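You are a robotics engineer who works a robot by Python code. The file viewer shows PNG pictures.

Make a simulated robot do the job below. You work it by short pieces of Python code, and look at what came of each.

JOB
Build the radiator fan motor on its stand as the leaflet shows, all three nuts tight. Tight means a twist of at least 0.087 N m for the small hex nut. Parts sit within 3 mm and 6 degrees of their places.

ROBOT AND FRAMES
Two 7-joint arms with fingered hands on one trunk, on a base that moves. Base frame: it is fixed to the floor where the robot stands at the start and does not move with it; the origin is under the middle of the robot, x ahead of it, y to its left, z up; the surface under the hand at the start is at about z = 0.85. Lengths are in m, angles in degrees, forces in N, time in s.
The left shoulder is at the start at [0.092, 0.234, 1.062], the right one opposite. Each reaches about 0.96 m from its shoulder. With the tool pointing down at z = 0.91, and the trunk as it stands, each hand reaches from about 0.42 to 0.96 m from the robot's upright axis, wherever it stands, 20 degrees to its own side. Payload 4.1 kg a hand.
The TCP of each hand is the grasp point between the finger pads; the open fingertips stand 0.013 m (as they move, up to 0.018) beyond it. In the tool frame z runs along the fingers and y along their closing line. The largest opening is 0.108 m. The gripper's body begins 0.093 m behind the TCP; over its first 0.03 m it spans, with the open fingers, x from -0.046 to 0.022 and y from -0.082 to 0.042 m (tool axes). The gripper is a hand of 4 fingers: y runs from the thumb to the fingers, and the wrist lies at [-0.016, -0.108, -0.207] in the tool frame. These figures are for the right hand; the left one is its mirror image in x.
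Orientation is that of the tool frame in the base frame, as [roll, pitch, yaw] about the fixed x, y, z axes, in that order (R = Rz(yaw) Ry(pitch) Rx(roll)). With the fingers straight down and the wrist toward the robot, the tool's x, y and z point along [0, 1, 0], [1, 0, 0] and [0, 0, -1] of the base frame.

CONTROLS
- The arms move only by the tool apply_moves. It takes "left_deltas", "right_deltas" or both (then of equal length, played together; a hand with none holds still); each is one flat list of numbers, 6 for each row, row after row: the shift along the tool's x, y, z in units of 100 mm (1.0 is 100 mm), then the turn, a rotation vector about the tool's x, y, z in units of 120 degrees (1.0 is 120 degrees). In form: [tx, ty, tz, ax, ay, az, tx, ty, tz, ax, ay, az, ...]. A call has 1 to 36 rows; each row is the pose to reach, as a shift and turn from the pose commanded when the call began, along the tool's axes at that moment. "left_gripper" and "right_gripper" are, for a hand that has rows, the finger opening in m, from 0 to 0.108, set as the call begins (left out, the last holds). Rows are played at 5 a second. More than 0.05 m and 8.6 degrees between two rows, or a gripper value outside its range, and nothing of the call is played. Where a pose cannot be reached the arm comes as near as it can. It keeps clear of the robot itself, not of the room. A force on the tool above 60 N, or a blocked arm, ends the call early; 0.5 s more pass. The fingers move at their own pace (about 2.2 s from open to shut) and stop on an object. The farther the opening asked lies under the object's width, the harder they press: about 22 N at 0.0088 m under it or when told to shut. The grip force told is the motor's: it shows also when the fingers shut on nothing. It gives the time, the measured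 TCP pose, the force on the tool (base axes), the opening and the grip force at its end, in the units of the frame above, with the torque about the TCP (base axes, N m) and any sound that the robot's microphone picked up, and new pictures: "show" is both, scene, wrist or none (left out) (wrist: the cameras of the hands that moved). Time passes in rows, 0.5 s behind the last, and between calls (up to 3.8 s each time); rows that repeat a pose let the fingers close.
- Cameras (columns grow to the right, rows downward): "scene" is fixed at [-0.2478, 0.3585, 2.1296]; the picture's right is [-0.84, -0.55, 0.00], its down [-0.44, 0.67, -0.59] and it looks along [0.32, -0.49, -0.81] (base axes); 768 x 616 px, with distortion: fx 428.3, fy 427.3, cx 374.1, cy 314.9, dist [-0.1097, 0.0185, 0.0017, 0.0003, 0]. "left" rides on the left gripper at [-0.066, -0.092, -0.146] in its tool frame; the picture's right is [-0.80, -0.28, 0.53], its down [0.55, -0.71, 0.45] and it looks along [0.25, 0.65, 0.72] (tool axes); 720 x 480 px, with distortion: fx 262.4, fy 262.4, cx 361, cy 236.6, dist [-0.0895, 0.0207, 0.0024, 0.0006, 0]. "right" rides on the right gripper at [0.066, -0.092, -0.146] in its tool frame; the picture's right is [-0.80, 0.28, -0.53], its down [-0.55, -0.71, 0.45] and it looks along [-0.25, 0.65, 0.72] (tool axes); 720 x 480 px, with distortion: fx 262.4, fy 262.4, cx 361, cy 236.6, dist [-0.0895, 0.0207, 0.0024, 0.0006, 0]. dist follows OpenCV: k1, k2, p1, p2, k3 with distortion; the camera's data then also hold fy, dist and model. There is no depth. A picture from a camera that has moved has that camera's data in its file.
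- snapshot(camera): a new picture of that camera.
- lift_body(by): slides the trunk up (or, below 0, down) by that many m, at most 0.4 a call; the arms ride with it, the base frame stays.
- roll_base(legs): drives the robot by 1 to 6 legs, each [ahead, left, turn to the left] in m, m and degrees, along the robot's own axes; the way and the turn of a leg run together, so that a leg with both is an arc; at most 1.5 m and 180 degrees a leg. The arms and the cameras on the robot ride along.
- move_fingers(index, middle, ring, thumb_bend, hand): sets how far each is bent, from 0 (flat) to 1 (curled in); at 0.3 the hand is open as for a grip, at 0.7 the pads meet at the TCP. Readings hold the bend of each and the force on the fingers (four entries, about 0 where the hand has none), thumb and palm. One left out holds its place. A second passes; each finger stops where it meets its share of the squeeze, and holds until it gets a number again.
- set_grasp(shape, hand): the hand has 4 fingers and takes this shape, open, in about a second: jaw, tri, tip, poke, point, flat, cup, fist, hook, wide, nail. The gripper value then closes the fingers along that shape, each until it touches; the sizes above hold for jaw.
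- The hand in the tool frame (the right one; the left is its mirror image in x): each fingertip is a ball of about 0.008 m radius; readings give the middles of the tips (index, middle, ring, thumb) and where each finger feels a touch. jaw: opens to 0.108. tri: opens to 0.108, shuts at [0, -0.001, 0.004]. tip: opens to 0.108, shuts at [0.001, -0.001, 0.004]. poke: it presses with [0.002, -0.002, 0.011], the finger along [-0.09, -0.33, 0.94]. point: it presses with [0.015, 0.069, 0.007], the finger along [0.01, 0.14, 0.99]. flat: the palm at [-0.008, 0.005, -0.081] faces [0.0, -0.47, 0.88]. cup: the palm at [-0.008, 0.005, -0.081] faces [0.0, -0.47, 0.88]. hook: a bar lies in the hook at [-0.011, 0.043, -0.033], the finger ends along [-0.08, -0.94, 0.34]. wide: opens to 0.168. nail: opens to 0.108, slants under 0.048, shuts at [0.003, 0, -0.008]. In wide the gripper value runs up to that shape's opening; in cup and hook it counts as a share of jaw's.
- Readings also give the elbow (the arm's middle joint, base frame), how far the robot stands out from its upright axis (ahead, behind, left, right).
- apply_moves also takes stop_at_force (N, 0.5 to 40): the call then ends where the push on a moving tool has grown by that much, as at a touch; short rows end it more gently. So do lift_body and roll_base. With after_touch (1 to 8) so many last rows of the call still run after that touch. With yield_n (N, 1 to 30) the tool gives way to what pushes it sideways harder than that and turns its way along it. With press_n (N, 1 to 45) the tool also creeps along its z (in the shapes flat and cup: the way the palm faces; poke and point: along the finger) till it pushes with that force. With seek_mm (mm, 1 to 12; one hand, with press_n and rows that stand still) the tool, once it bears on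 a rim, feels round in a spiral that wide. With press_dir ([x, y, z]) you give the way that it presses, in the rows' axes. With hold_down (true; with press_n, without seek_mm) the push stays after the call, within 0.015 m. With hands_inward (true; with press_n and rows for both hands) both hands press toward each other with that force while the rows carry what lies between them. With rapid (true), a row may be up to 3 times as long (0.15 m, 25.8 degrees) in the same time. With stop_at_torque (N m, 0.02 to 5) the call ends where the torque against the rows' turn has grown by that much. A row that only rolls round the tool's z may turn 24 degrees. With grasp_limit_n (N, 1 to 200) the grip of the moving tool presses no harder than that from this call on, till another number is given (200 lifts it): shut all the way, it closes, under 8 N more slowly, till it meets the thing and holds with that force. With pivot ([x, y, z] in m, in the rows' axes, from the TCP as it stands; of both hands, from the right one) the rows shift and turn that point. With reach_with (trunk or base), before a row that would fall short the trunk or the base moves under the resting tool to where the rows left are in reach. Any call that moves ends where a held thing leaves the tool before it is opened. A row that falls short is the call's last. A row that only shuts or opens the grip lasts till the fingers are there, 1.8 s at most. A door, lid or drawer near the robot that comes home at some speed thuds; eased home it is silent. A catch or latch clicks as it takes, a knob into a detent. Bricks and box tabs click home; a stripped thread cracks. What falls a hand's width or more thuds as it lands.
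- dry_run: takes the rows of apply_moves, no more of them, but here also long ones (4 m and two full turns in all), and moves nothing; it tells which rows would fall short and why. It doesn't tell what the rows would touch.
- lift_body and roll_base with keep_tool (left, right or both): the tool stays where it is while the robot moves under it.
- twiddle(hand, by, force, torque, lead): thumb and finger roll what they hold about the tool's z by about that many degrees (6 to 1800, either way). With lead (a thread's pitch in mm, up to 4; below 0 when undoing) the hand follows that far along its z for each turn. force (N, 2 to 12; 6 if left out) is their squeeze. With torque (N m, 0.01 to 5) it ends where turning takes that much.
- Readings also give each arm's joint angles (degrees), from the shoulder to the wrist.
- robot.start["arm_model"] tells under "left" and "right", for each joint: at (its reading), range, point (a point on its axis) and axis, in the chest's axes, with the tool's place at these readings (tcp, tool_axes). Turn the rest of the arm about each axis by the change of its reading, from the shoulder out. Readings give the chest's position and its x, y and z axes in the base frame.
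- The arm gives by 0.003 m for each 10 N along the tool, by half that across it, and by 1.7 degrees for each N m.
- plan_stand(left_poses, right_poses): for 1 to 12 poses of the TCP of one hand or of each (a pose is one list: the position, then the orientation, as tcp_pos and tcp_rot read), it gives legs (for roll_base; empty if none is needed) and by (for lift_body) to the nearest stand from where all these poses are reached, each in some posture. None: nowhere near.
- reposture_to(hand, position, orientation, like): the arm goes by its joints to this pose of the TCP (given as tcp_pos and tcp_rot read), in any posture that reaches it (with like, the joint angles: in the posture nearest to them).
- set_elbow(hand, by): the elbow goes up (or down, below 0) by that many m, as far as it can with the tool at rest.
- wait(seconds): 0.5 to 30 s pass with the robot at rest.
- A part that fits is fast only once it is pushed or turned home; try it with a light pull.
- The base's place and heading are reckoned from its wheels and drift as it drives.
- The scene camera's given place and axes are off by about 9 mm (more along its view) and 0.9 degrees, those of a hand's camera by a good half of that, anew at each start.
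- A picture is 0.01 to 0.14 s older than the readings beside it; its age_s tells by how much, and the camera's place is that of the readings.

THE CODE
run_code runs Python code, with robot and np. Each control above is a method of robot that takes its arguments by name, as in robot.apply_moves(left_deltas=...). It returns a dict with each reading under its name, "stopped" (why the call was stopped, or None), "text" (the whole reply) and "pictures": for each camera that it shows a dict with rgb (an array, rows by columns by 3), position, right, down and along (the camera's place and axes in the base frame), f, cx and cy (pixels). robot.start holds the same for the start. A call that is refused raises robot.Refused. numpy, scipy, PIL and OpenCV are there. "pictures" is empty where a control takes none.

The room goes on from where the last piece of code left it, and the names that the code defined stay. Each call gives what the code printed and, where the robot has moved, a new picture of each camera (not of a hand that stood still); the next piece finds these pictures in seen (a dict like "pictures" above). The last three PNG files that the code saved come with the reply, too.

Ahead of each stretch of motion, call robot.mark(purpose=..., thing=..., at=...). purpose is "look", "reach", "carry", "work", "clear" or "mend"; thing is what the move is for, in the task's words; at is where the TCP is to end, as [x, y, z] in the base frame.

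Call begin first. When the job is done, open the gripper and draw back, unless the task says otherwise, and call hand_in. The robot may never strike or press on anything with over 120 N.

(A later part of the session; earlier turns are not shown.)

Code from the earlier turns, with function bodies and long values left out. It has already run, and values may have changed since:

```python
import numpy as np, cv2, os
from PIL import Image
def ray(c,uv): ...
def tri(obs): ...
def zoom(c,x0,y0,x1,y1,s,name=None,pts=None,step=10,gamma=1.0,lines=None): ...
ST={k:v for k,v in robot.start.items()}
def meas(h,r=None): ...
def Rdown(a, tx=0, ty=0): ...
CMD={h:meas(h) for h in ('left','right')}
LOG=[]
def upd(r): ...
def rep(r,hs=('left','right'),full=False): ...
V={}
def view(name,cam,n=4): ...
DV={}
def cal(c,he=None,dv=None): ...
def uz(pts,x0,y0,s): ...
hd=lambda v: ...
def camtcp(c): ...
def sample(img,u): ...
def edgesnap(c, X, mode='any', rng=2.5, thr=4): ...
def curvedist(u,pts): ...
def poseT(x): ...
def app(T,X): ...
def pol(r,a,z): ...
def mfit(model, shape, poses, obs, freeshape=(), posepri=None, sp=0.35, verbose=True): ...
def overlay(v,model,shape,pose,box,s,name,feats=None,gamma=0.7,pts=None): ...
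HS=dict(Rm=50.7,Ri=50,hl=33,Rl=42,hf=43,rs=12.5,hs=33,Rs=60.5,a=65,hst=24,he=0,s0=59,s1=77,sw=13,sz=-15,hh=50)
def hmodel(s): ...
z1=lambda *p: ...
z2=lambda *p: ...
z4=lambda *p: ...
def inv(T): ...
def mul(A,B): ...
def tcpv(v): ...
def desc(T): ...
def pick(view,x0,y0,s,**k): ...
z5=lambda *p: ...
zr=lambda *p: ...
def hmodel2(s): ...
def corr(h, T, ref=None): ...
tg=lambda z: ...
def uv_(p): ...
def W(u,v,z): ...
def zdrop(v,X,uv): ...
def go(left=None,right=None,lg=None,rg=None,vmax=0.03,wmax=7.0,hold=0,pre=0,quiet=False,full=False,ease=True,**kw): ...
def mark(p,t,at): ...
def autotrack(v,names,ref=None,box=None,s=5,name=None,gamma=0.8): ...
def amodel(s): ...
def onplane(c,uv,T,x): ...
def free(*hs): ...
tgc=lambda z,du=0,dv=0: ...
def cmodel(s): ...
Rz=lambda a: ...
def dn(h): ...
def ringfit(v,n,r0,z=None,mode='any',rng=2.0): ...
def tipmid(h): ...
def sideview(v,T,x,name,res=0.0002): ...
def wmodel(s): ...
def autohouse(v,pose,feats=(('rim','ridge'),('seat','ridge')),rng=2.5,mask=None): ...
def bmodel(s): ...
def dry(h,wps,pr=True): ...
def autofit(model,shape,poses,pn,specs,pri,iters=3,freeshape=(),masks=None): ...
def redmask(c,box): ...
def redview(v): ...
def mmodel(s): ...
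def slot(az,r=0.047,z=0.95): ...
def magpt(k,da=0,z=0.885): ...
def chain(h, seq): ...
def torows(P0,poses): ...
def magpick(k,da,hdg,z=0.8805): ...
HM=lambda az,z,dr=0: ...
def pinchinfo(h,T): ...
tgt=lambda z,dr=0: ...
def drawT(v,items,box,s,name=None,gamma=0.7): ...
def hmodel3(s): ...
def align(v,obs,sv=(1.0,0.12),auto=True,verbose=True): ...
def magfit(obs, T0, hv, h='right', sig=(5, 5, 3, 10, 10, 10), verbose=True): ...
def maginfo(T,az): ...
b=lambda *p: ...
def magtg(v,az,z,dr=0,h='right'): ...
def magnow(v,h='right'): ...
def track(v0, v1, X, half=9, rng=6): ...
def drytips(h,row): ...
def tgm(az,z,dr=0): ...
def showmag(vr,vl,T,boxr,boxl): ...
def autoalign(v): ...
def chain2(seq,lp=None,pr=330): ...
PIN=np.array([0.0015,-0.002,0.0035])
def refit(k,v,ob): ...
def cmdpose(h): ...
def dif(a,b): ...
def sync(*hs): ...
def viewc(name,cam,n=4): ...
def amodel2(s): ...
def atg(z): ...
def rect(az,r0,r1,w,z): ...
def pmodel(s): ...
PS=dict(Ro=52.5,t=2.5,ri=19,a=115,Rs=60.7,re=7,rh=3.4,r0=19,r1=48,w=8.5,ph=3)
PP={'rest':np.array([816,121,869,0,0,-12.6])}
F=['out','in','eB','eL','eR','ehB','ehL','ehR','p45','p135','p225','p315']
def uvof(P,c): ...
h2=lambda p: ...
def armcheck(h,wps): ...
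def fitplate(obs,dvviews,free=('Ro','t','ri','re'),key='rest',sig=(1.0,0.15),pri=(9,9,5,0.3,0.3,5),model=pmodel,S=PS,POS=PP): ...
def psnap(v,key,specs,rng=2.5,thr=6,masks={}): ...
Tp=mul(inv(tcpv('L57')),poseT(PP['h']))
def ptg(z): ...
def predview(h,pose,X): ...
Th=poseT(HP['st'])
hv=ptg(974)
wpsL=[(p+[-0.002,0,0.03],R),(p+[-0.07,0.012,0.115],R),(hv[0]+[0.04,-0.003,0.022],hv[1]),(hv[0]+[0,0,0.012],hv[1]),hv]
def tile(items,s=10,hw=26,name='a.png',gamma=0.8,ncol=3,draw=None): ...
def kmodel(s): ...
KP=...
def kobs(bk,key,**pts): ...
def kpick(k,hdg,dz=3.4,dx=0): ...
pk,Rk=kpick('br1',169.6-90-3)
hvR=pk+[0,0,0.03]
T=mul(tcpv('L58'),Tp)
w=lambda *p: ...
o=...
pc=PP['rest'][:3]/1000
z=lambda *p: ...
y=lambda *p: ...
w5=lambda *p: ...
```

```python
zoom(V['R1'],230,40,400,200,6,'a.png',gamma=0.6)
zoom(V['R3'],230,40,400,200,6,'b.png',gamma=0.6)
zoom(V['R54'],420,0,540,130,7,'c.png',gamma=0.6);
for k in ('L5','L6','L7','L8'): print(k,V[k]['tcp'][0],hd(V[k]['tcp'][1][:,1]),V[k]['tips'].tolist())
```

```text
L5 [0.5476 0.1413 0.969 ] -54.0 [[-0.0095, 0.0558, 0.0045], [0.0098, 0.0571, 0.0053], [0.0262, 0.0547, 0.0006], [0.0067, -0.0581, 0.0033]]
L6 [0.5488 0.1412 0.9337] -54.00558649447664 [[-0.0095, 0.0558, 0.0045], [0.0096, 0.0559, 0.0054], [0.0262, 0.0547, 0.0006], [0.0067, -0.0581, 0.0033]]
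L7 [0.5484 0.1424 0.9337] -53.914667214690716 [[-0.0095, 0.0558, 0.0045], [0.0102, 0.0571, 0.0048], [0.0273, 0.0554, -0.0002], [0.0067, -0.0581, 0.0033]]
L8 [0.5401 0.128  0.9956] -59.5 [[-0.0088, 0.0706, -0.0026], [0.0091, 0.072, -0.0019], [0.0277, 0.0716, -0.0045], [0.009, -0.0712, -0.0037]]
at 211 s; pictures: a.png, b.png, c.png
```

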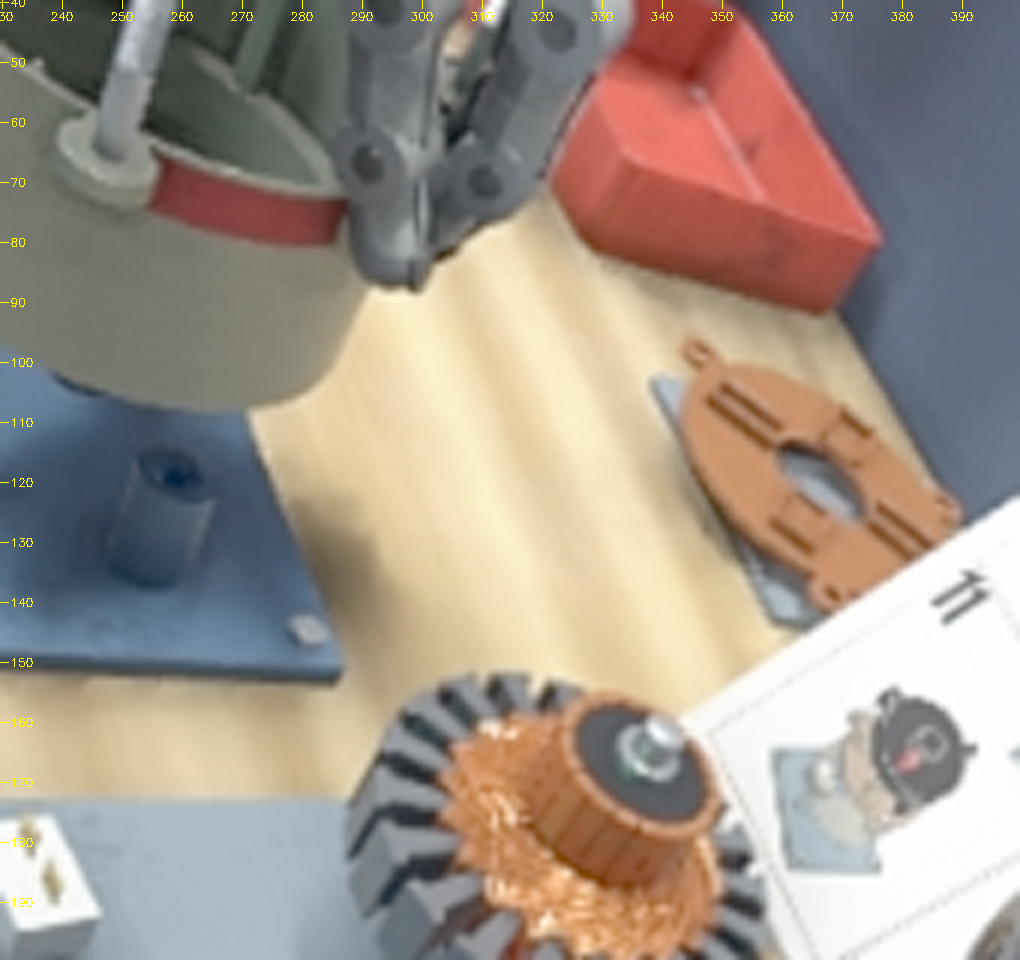

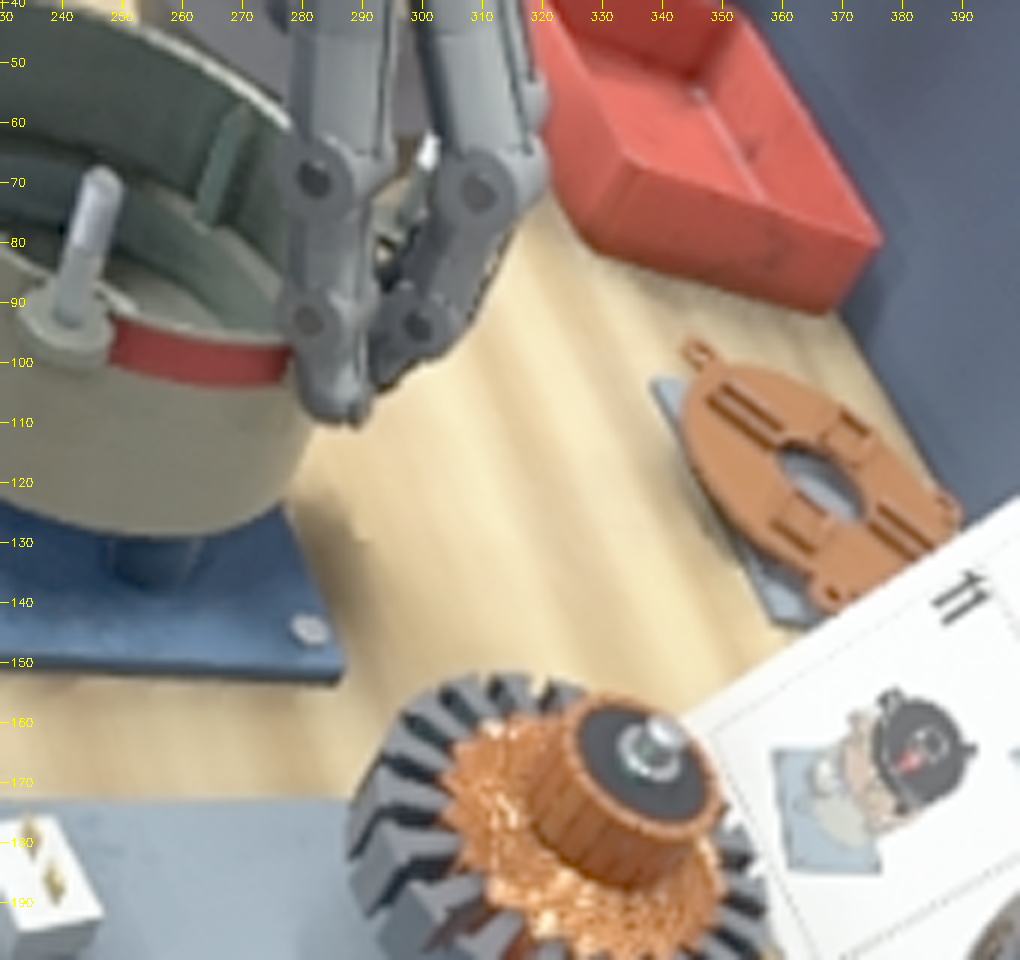

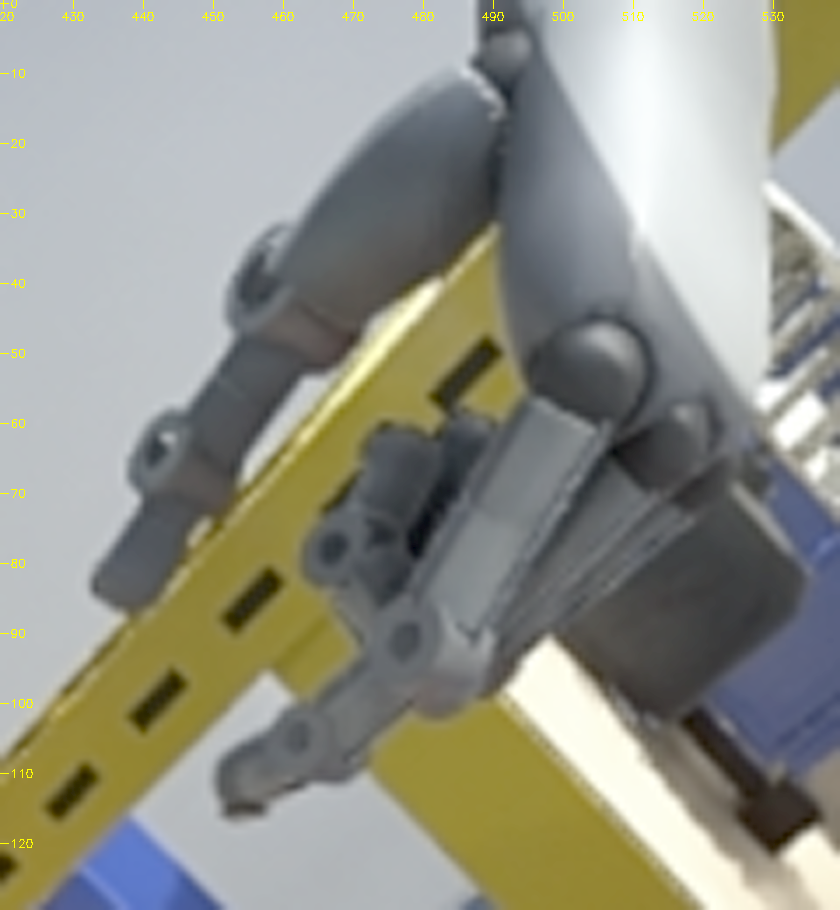

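```python
def onplane(v,uv,pose,x):
    c=cal(v);d=pose[1].T@ray(c,np.array(uv,float))[0];o=pose[1].T@(c['position']-pose[0]);return (o+d*(x-o[0])/d[0])*1000
z=lambda *p:uz(p,230,40,6)[0]
for v,l,pts in (('R3','L7',dict(iP=(313,180,-0.0175),iD=(309,322,-0.017),mP=(478,190,0.002),mD=(418,326,0.0025))),('R1','L5',dict(iD=(368,163,-0.017),mP=(558,32,0.002),mD=(484,183,0.0025)))):
    for k,(a,b,x) in pts.items(): print(v,k,np.round(onplane(v,z((a,b)),tcpv(l),x),1))
    print(V[l]['tips'][:2]*1000)
ims=[zoom(V[k],310,300,410,440,4,gamma=0.55) for k in ('L56','L57','L58','L54')]
Image.fromarray(np.hstack(ims)).save('a.png')
for k in ('L56','L57','L58','L54'): print(k,V[k]['tips'][3])
z=lambda *p:uz(p,420,0,7)[0]
print(tcpv('L54'))
```

```text
R3 iP [-17.5  42.1 -36.7]
R3 iD [-17.   49.7 -10.6]
R3 mP [  2.   66.2 -43. ]
R3 mD [  2.5  65.5 -11.1]
[[-9.5 55.8  4.5]
 [10.2 57.1  4.8]]
R1 iD [-17.   48.9 -11.4]
R1 mP [  2.   66.4 -42.6]
R1 mD [  2.5  65.4 -11.3]
[[-9.5 55.8  4.5]
 [ 9.8 57.1  5.3]]
L56 [ 0.008  -0.0703 -0.0034]
L57 [ 0.0065 -0.0598  0.0022]
L58 [ 0.0051 -0.0469  0.0039]
L54 [ 0.0019 -0.0328  0.0039]
(array([0.5494, 0.3218, 1.0182]), array([[ 0.8173,  0.5762,  0.0017],
       [ 0.5762, -0.8173, -0.0016],
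       [ 0.0005,  0.0023, -1.    ]]))
at 211 s; pictures: a.png
```

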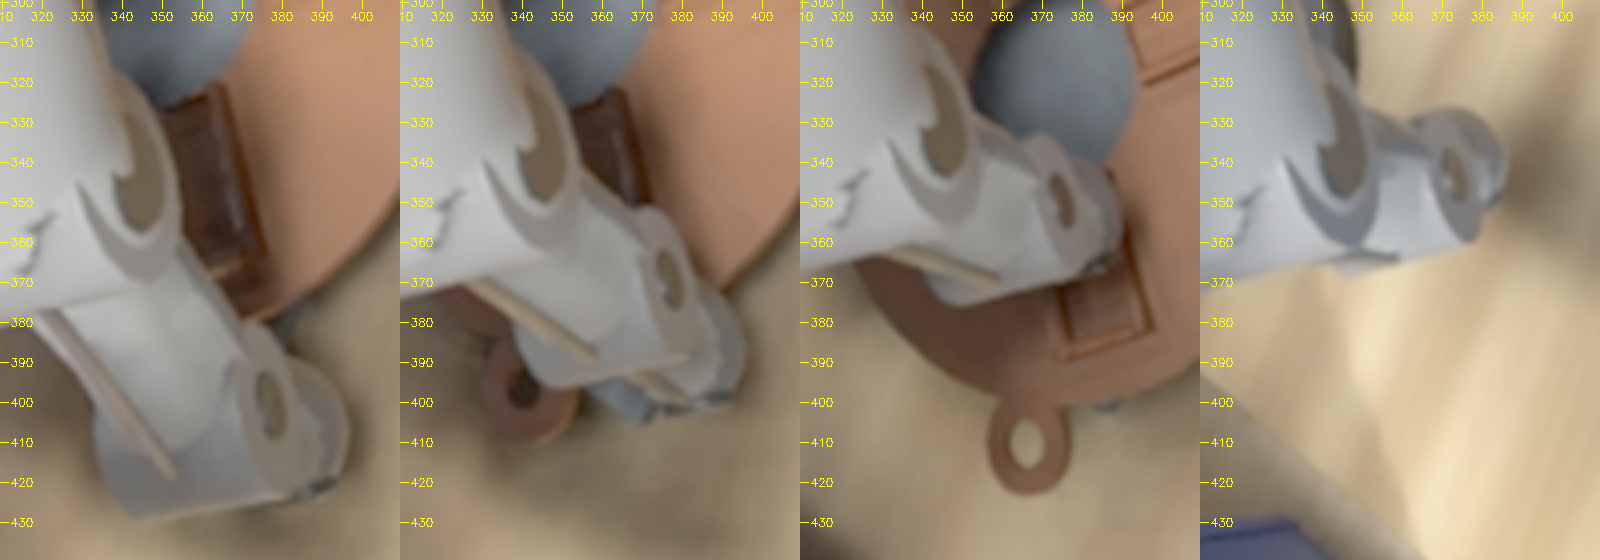

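```python
D={'L56':((270,402),(140,188)),'L57':((669,280),(545,168)),'L58':((1061,200),(945,135)),'L54':((1454,178),(1342,170))}
for i,(k,(a,b)) in enumerate(D.items()):
    t=V[k]['tips'][3]*1000
    for off in (9,11,13):
        P=onplane(k,uz([(a[0]-400*i,a[1])],310,300,4)[0],tcpv(k),(t[0]-off)/1000);d=t-P
        print(k,off,np.round(P,1),'len %.1f'%np.hypot(d[1],d[2]),'splay %.0f'%np.degrees(np.arctan2(-d[1],d[2])),end=' | ')
    print()
z=lambda *p:uz(p,420,0,7)[0]
X,e=tri([(cal('R54'),z((155,452))),(cal('L54'),uz([(254,178)],310,300,4)[0])]);tp=tcpv('L54');print(np.round(tp[1].T@(X-tp[0])*1000,1),e)
ims=[zoom(V[k],310,300,410,440,4,gamma=0.55) for k in ('L1','L3','L5','L8')]
Image.fromarray(np.hstack(ims)).save('a.png')
for k in ('L1','L3','L5','L8'): print(k,V[k]['tips'][3])
```

```text
L56 9 [ -1.  -69.2 -22.3] len 18.9 splay 3 | L56 11 [ -3.  -69.8 -26. ] len 22.6 splay 1 | L56 13 [ -5.  -70.4 -29.8] len 26.4 splay -0 | 
L57 9 [ -2.5 -54.7 -15.2] len 18.1 splay 16 | L57 11 [ -4.5 -55.7 -19.3] len 21.9 splay 11 | L57 13 [ -6.5 -56.8 -23.4] len 25.8 splay 7 | 
L58 9 [ -3.9 -43.9 -12.6] len 16.7 splay 10 | L58 11 [ -5.9 -45.3 -16.8] len 20.8 splay 4 | L58 13 [ -7.9 -46.8 -21.1] len 25.0 splay 0 | 
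L54 9 [ -7.1 -43.1 -19.3] len 25.4 splay -24 | L54 11 [ -9.1 -44.7 -23.5] len 29.9 splay -23 | L54 13 [-11.1 -46.2 -27.8] len 34.4 splay -23 | 
[ -6.8 -42.9 -17.6] [array([0.3, 0.1]), array([0.9, 0.3])]
L1 [ 0.0094 -0.0765 -0.0061]
L3 [ 0.0067 -0.0581  0.0033]
L5 [ 0.0067 -0.0581  0.0033]
L8 [ 0.009  -0.0712 -0.0037]
at 211 s; pictures: a.png
```

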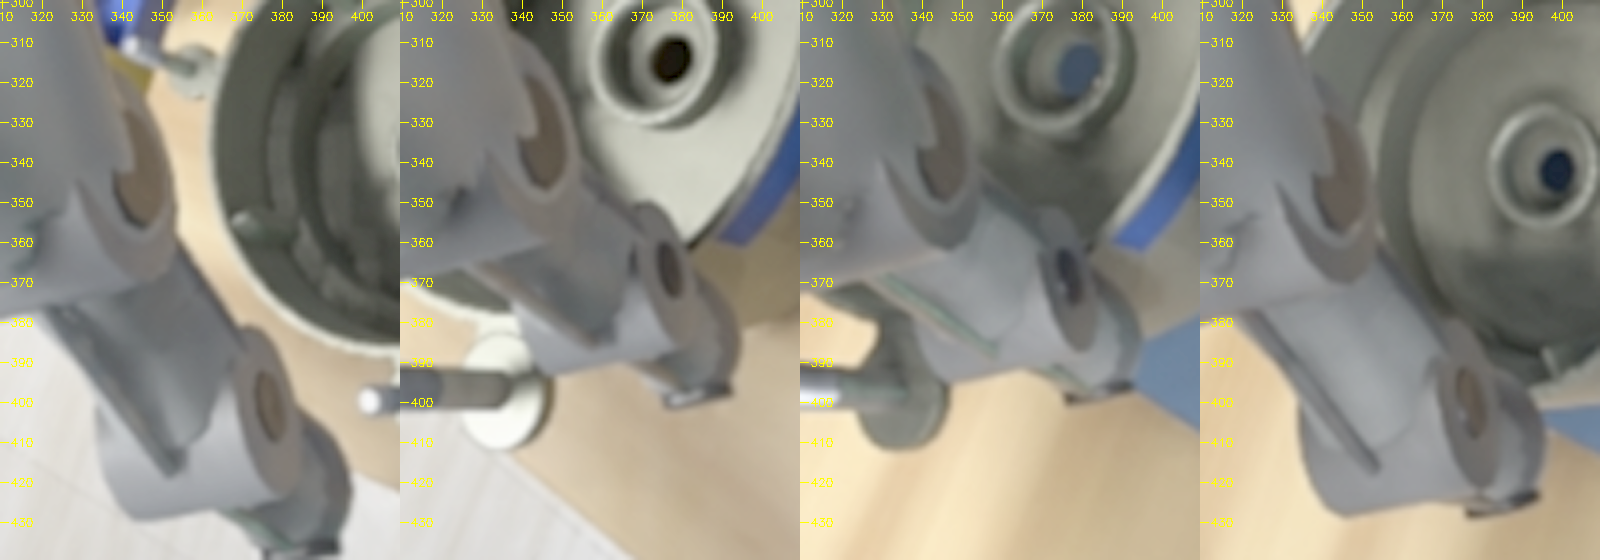

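```python
for i,l in enumerate(LOG):
    if l.get('stopped') and 'left the tool' in l['stopped'] and l['time_s']<200:
        for m in LOG[i-3:i+9]:
            t=np.array(m['right_fingertips'])*1000
            print(m['time_s'],m['right_shape'],m['right_tcp_pos'],m['right_force'],m['right_opening'],t[0],t[3],m['right_finger forces'][0],m['right_finger forces'][4],[x for x in (m.get('right_touch') or []) if x],(m.get('stopped') or '')[:60])
print()
for m in LOG:
    if 11<m['time_s']<23: print(m['time_s'],m['left_force'],m.get('left_mean force'))
```

```text
75.3 tip [0.4451, -0.0009, 0.9066] [-0.5, 0.3, 0.3] 0.0365 [ 0.2 25.3  4.5] [ -1.9 -26.2   3.1] 0.1 0.0 [] 
76.3 tip [0.4486, 0.0007, 0.876] [0.8, -0.3, 0.0] 0.0366 [-0.1 26.   3.8] [ -1.9 -26.2   3.1] 0.0 0.0 [] 
77.8 tip [0.4472, 0.0013, 0.8771] [-1.0, -0.6, 0.8] 0.0196 [ 1.4 15.9  4.4] [ -0.4 -16.9   3. ] 4.8 4.7 [[-0.0013, 0.0095, 0.0036], [-0.0022, -0.0111, 0.0051]] 
78.8 tip [0.4484, -0.0, 0.8943] [-0.4, -1.1, 0.1] 0.0025 [ 0.4 10.8  4.8] [  0.9 -10.    3.2] 0.1 0.0 [] stopped in row 3 (right hand): the held thing left the tool;
82.7 tip [0.4118, -0.0152, 0.8983] [-0.3, 0.9, -0.2] 0.0297 [-0.2 22.8  3.7] [ -1.3 -23.9   3.7] 0.0 0.0 [] 
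85.1 tip [0.4331, -0.0062, 0.8692] [-0.9, -0.8, -0.5] 0.0337 [-0.2 22.8  3.7] [ -1.7 -25.5   2.9] 0.0 0.1 [] stopped in row 9 (right hand): the force on the tool changed
87.2 tip [0.4329, -0.0062, 0.8692] [0.6, -0.5, 0.3] 0.0183 [ 1.2 15.5  4.4] [  0.8 -18.8   3.1] 7.1 7.0 [[0.0002, 0.0106, 0.0039], [-0.0007, -0.0114, 0.0031]] 
88.7 tip [0.4299, -0.0091, 0.881] [-0.3, -0.2, 0.4] 0.0183 [ 1.2 15.5  4.4] [  0.8 -18.8   3.1] 7.0 7.0 [[0.001, 0.0102, 0.0037], [-0.0005, -0.0108, 0.003]] 
93.0 tip [0.5549, 0.1495, 0.9223] [0.5, 0.3, -0.3] 0.0183 [ 1.2 15.5  4.4] [  0.8 -18.8   3.1] 6.9 6.9 [[0.0009, 0.0107, 0.0049], [-0.0002, -0.0108, 0.0031]] 
95.0 tip [0.5582, 0.1486, 0.909] [-0.7, -0.8, 1.1] 0.0183 [ 1.2 15.5  4.4] [ -0.1 -17.3   3.4] 7.2 8.3 [[0.0016, 0.0099, 0.0039], [-0.0002, -0.0123, 0.0042]] stopped in row 6 (right hand): the force on the tool changed
95.9 tip [0.5577, 0.1485, 0.9091] [-0.1, 0.2, 0.7] 0.0183 [ 1.2 15.5  4.4] [ -0.1 -17.3   3.4] 7.1 7.5 [[0.0014, 0.0107, 0.0044], [0.0002, -0.0121, 0.0024]] 
97.8 tip [0.5582, 0.1503, 0.9078] [0.4, 0.4, 0.6] 0.0271 [ 0.  21.6  3.8] [ -1.5 -22.1   3.1] 0.1 0.0 [] 

11.3 [2.0, 0.5, 2.4] [0.04, -0.03, 1.12]
13.0 [0.0, 0.1, -4.6] [0.18, 0.2, -4.43]
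17.6 [0.7, -0.4, -4.0] None
20.4 [-0.2, 0.8, -1.6] None
21.9 [0.2, 2.0, 6.2] [0.9, 1.12, 4.38]
at 211 s; pictures: none, as the robot has not moved
```

```python
R=Rdown(-51,5,0)
print('thumb side lower?',(R@np.array([0,-0.07,0]))[2])
if (R@np.array([0,-0.07,0]))[2]>0: R=Rdown(-51,-5,0)
pl=np.array([0.80945,0.1297,0.8673])-DV['L55'][:3]/1000
th=np.array([0.008,-0.0703,-0.0034]);fi=np.array([0.0005,0.0505,0.0053])
pk=np.zeros(3);c_=R@np.array([0.003,-0.0068,-0.0005]);pk[:2]=pl[:2]-c_[:2];pk[2]=pl[2]-0.0008-(R@fi)[2]
print(pk,'thumb',pk+R@th,np.linalg.norm((pk+R@th-pl)[:2]),'finger',pk+R@fi)
mark('mend','brush plate',pk)
r=go(left=[(pk+[0,0,0.026],R),(pk,R)],lg=0.126,grasp_limit_n=8,pre=2,vmax=0.007,wmax=2,full=True)
viewc('L59','left');DV['L59']=DV['L55']
drawT('L59',[(pmodel,PS,poseT(PP['n2']),F)],(270,190,470,440),4,'a.png',gamma=0.6);
```

```text
thumb side lower? 0.006100901992336065
[0.8109 0.1226 0.8679] thumb [0.7728 0.1823 0.8651] 0.06370762690885362 finger [0.8432 0.0835 0.867 ]
t 214.2 stopped: None
  > left joints allow a turn about the tool's z of: [30.0, -30.0]
left [0.8112, 0.123, 0.8673] [175.0, 0.2, 38.9] F [-0.2, 0.1, -0.3] T [-0.01, -0.01, 0.0] open 0.1252 grip 0.1
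   tips [[-0.009, 0.0705, -0.0009], [0.0098, 0.0708, -0.001], [0.0284, 0.071, -0.0051], [0.0076, -0.0695, -0.0029]] ff [0.0, 0.0, 0.1, 0.1, 0.0, 0.0] bend [0.26, 0.26, 0.25, 0.04] 
   q [85.6, 41.5, -109.6, 53.7, -23.7, 31.0, 122.0] elbow [0.4517, 0.3689, 1.1664]
   meas-cmd mm [ 0.3  0.4 -0.6] deg [-0.13  0.16 -0.1 ] meanF None touch None
at 214 s; pictures: scene, right, left, a.png
```

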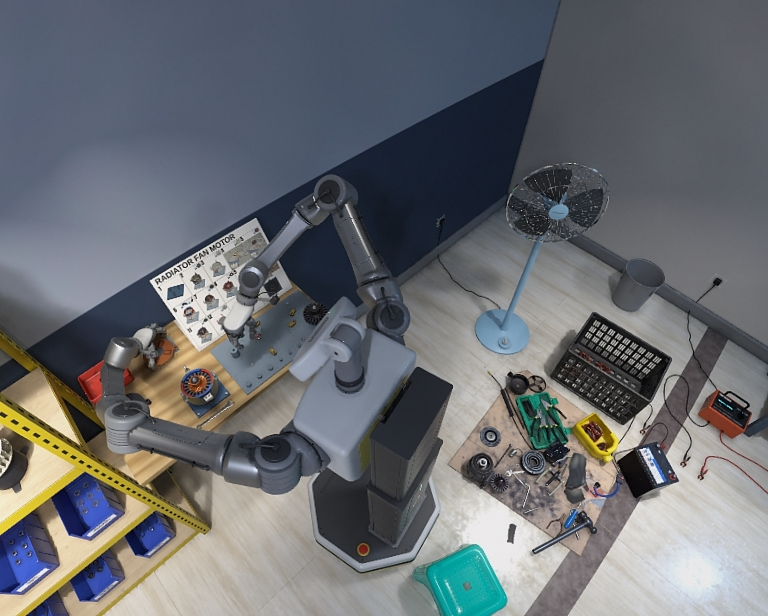

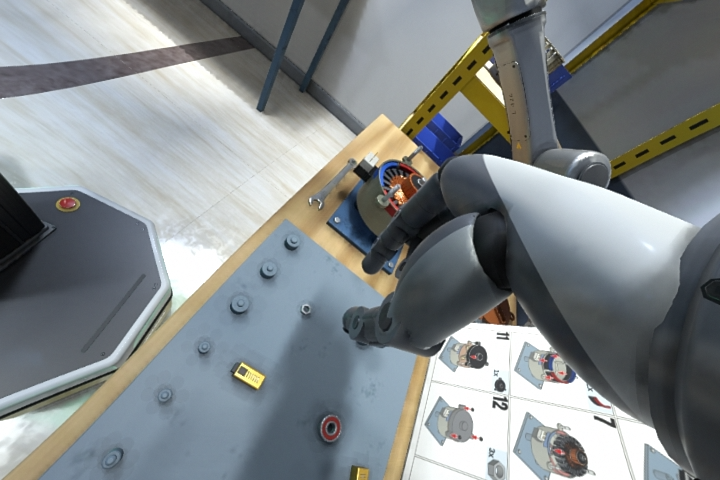

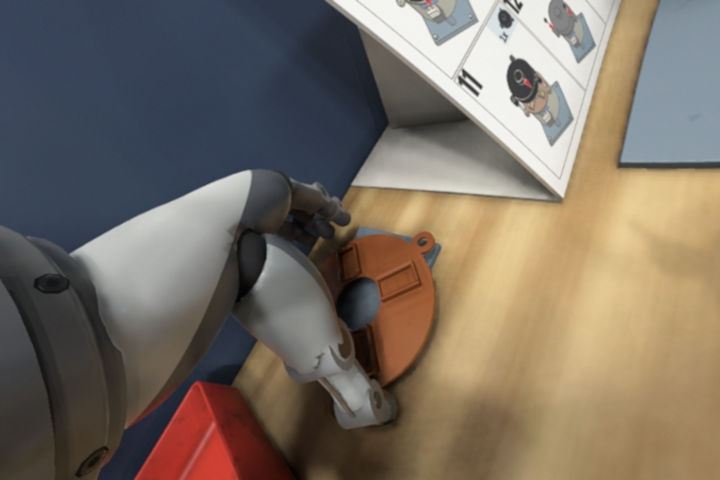

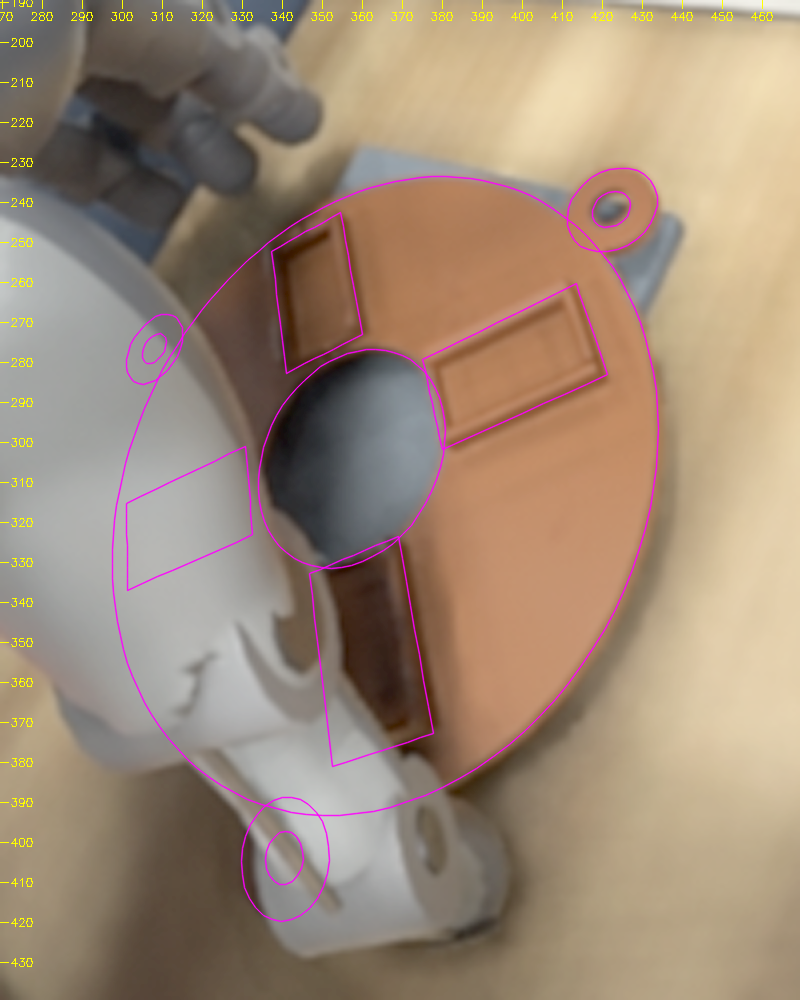

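```python
r=upd(robot.move_fingers(index=0.46,middle=0.46,hand='left'));rep(r,('left',),True);print(r.get('left_touch'))
viewc('L60','left');DV['L60']=DV['L55']
drawT('L60',[(pmodel,PS,poseT(PP['n2']),F)],(270,190,470,440),4,'a.png',gamma=0.6);
```

```text
t 215.5 stopped: None
left [0.8113, 0.1229, 0.8675] [175.0, 0.2, 38.9] F [0.5, -0.3, 0.1] T [-0.01, -0.01, 0.02] open 0.1091 grip 0.3
   tips [[-0.0104, 0.0519, 0.0036], [0.0092, 0.0523, 0.0034], [0.0284, 0.071, -0.0051], [0.0081, -0.0703, -0.004]] ff [0.1, 0.2, 0.0, 0.0, 0.3, 0.0] bend [0.37, 0.37, 0.25, 0.02] 
   q [85.6, 41.5, -109.6, 53.7, -23.7, 31.0, 122.0] elbow [0.4517, 0.3689, 1.1664]
[None, None, None, [0.0093, -0.0618, -0.0045]]
at 216 s; pictures: scene, left, a.png
```

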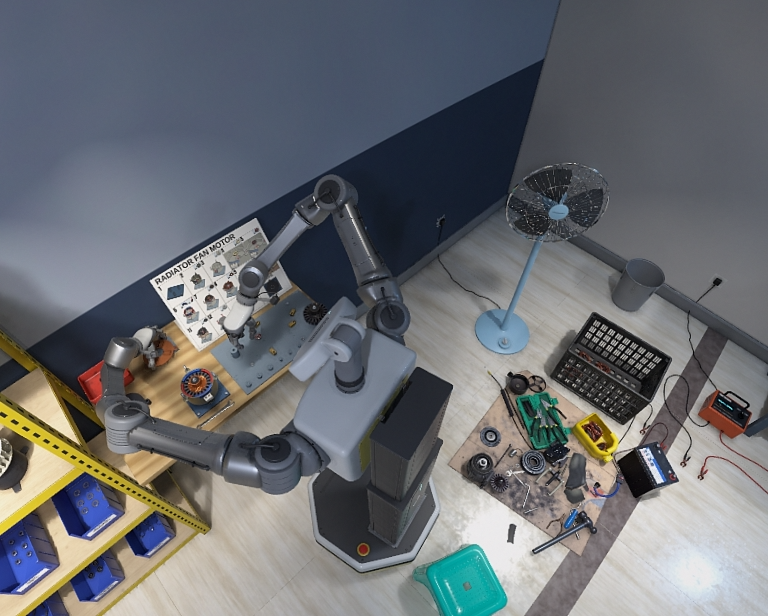

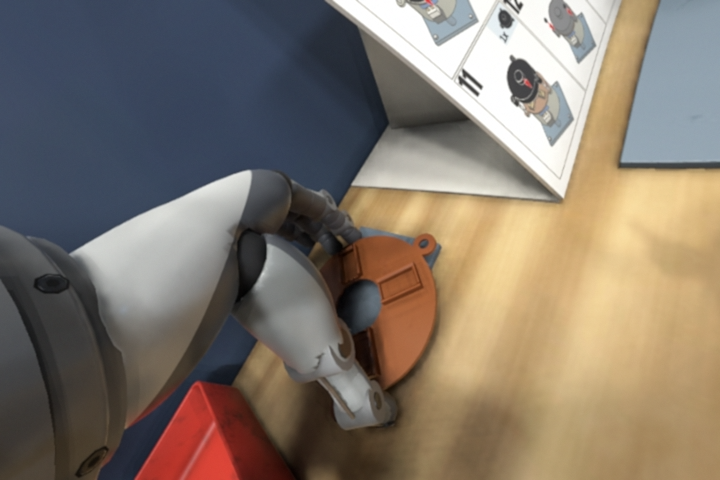

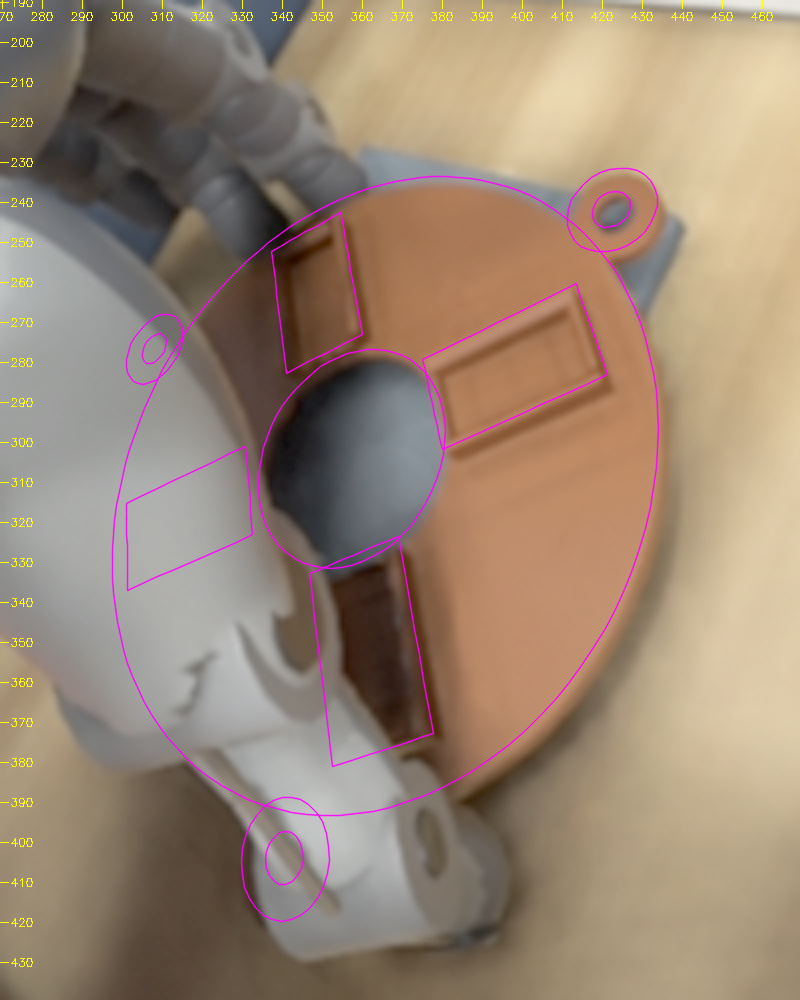

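```python
p,R=CMD['left']
r=go(left=[(p-[0,0,0.002],R)],hold=2,full=True)
viewc('L61','left');DV['L61']=DV['L55']
drawT('L61',[(pmodel,PS,poseT(PP['n2']),F)],(270,190,470,440),4,'a.png',gamma=0.6);
```

```text
t 216.3 stopped: None
  > left joints allow a turn about the tool's z of: [30.0, -30.0]
left [0.8105, 0.1218, 0.8666] [175.0, 0.2, 38.9] F [0.8, -0.2, 2.7] T [0.0, -0.02, -0.04] open 0.1061 grip 4.2
   tips [[-0.009, 0.0469, 0.0046], [0.0095, 0.0482, 0.0033], [0.0284, 0.071, -0.0051], [0.0093, -0.0725, -0.0048]] ff [3.1, 1.6, 0.0, 0.1, 3.7, 0.0] bend [0.41, 0.4, 0.25, 0.0] 
   q [85.5, 41.4, -109.6, 53.7, -23.7, 30.9, 121.9] elbow [0.4517, 0.3689, 1.1664]
   meas-cmd mm [-0.4 -0.8  0.7] deg [-0.13  0.16 -0.1 ] meanF [0.46, -0.98, 1.5] touch [[-0.0056, 0.0425, 0.0047], [0.0092, 0.042, 0.003], None, [0.0092, -0.0665, -0.0057]]
at 216 s; pictures: scene, a.png
```

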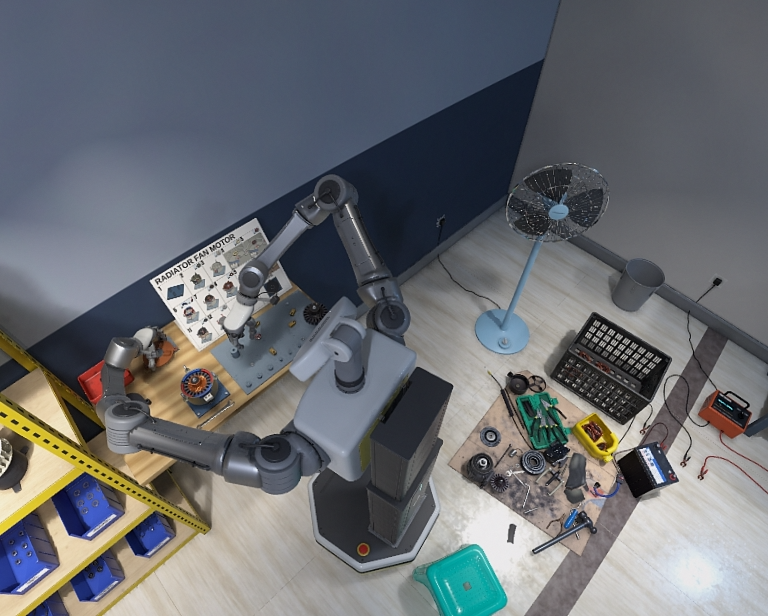

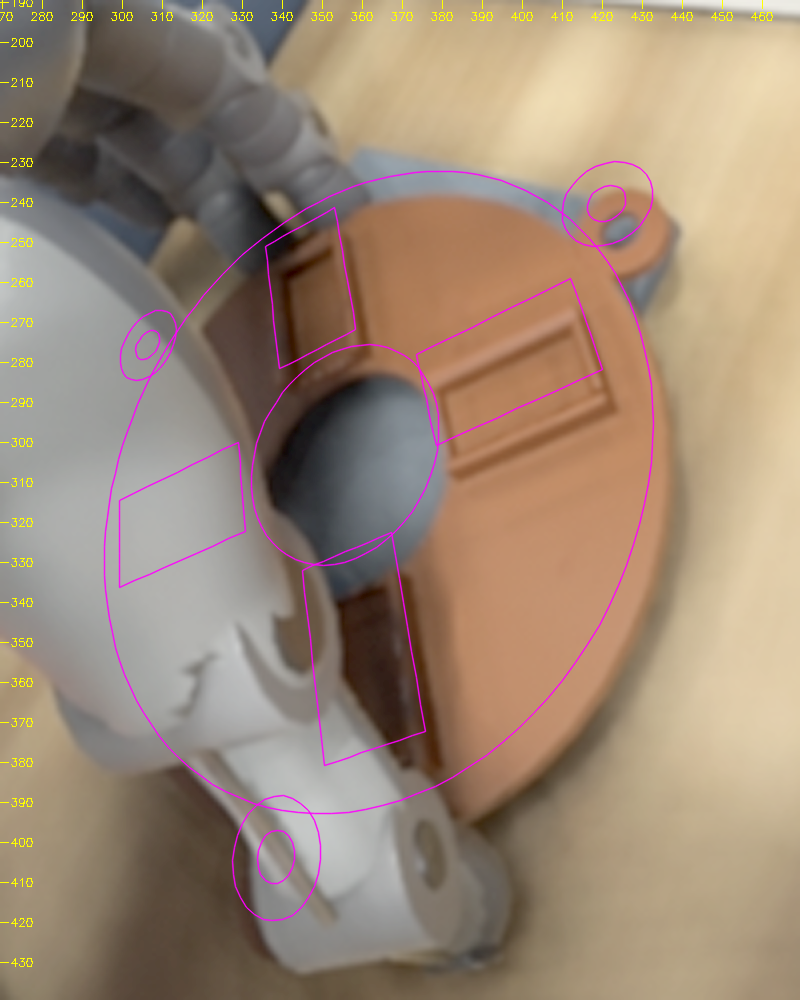

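```python
p,R=CMD['left']
mark('carry','brush plate',p+[0,0,0.01])
r=go(left=[(p+[0,0,0.009],R)],vmax=0.003,hold=2,full=True)
viewc('L62','left');DV['L62']=DV['L55']
zoom(V['L62'],270,190,470,440,4,'a.png',gamma=0.6);
```

```text
t 217.8 stopped: None
  > left joints allow a turn about the tool's z of: [30.0, -30.0]
left [0.8105, 0.1232, 0.8738] [175.0, 0.2, 38.9] F [0.2, -0.4, -1.4] T [0.0, -0.02, -0.02] open 0.1057 grip 4.6
   tips [[-0.0094, 0.0459, 0.0037], [0.0095, 0.0482, 0.0033], [0.0284, 0.071, -0.0051], [0.0093, -0.0725, -0.0048]] ff [2.5, 1.9, 0.0, 0.0, 4.2, 0.0] bend [0.42, 0.4, 0.25, 0.0] 
   q [86.3, 41.8, -109.8, 54.0, -23.8, 31.3, 122.4] elbow [0.4521, 0.3713, 1.1756]
   meas-cmd mm [-0.4  0.6 -1.1] deg [-0.13  0.16 -0.1 ] meanF [0.06, 0.26, -0.79] touch [[-0.0072, 0.0413, 0.0027], [0.0083, 0.0421, 0.0026], None, [0.0085, -0.0654, -0.0052]]
at 218 s; pictures: scene, left, a.png
```

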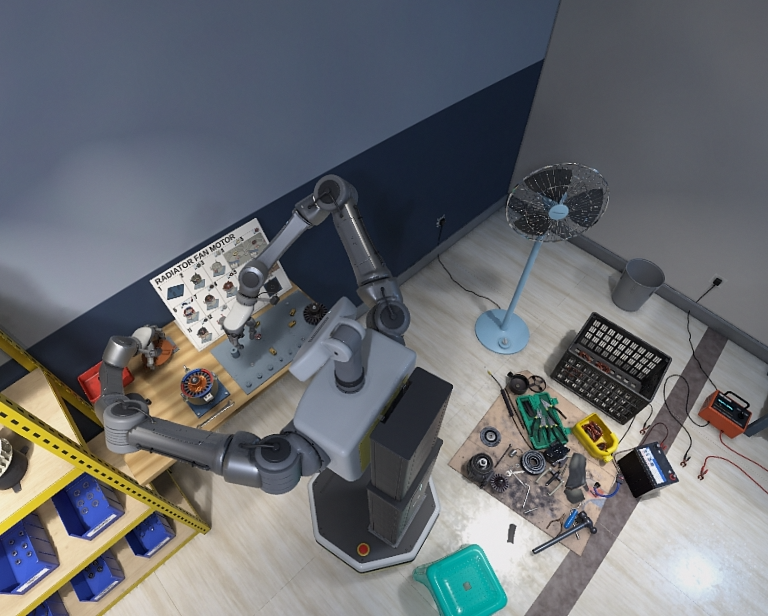

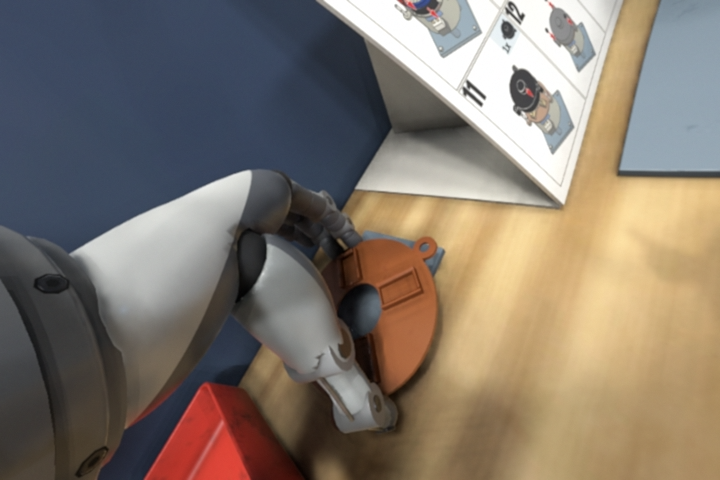

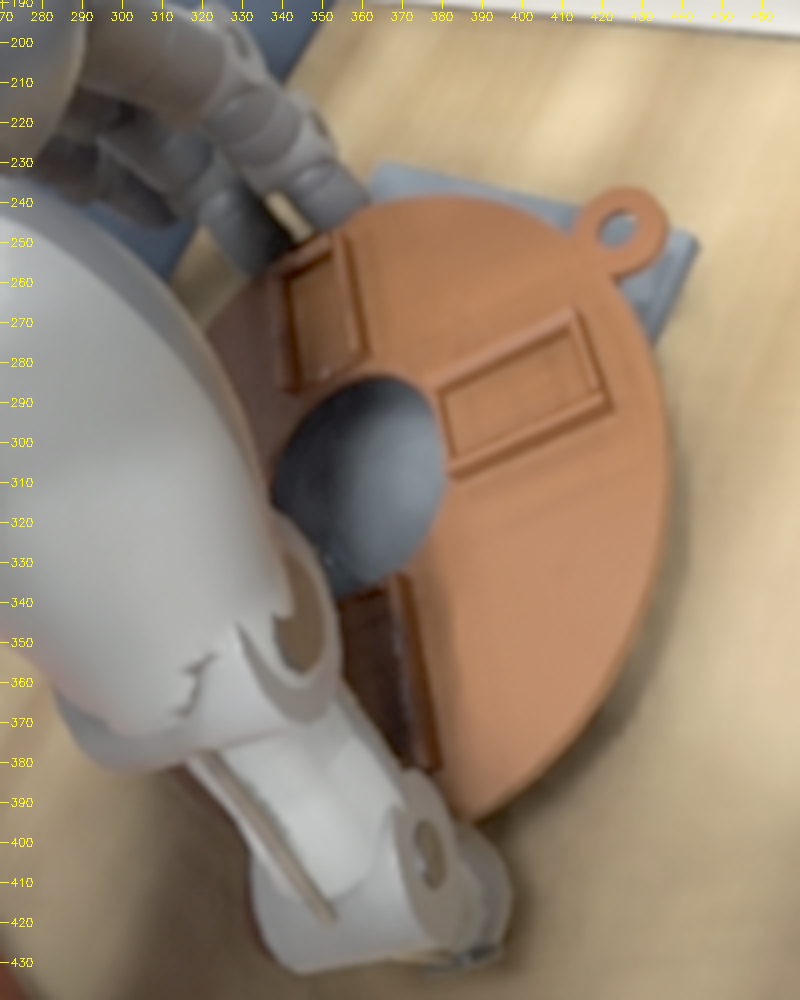

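```python
w=lambda *p:uz(p,270,190,4)
PP['h']=PP['n2']+[-3,4,7,0,0,0]
o=[('L62','h','hR',w((616,227))[0]),('L62','h','out',w((400,200),(460,193),(520,202),(565,222),(630,305),(655,360),(220,318),(250,283))),('L62','h','outb',w((668,480),(652,600),(610,695),(550,765),(490,810))),('L62','h','in',w((280,475),(305,415),(350,380),(400,378),(435,415),(446,470),(430,530),(395,575)))]
fitplate(o,[],free=(),key='h',pri=(5,5,3,3,3,3))
mk={'out':lambda u:((u[:,0]>365)&(u[:,1]<285)&((u[:,0]<411)|(u[:,1]>263)))|((u[:,0]>322)&(u[:,0]<333)&(u[:,1]<272)),'outb':lambda u:(u[:,0]>392)&(u[:,1]>310),'in':lambda u:(u[:,0]>341)&(u[:,1]<334),'eR':lambda u:(u[:,0]>416)&(u[:,1]<247)}
def plobs(v): return psnap(v,'h',[('out','any'),('outb','any'),('in','any'),('eR','any')],masks=mk,rng=2)
o=plobs('L62')+o[:1]
fitplate(o,[],free=(),key='h',pri=(5,5,3,3,3,3))
Tp=mul(inv(tcpv('L62')),poseT(PP['h']))
for t in ST['left_touch']:
    if t: y_=app(inv(Tp),t)*1000;print('touch r %.1f az %.0f z %.1f'%(np.hypot(*y_[:2]),hd(y_),y_[2]))
drawT('L62',[(pmodel,PS,poseT(PP['h']),F)],(270,190,470,440),4,'a.png',gamma=0.6);
p,R=CMD['left'];hv=ptg(974)
wpsL=[(p+[-0.004,0,0.03],R),(p+[-0.07,0.01,0.108],R),(hv[0]+[0.04,-0.003,0.02],hv[1]),(hv[0]+[0,0,0.01],hv[1]),hv]
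dry('left',wpsL+[ptg(939)]);print(hv[0],dif(hv,CMD['left'])[1])
```

```text
L62 hR [ 0.5 -0.5]
   L62 out mean 0.44 rms 0.72
   L62 outb mean -0.09 rms 0.83
   L62 in mean -0.80 rms 1.07
{} [805.82 134.32 876.97  -1.09   2.84 -13.61] [0.32 0.22 0.58 0.44 0.35 0.41]
   L62 out mean 0.09 rms 0.28
   L62 outb mean -0.04 rms 0.11
   L62 in mean -0.46 rms 0.68
   L62 eR mean 0.17 rms 0.46
   L62 hR [0.2 0.4]
{} [806.73 134.1  876.38  -0.34   1.13 -13.  ] [0.22 0.16 0.44 0.42 0.33 0.33]
touch r 54.4 az -49 z -0.9
touch r 54.3 az -33 z -0.4
touch r 53.9 az 137 z -2.8
every row is in reach
[0.5611 0.1372 0.972 ] [ 0.38 -1.15  0.43]
at 218 s; pictures: scene, a.png
```

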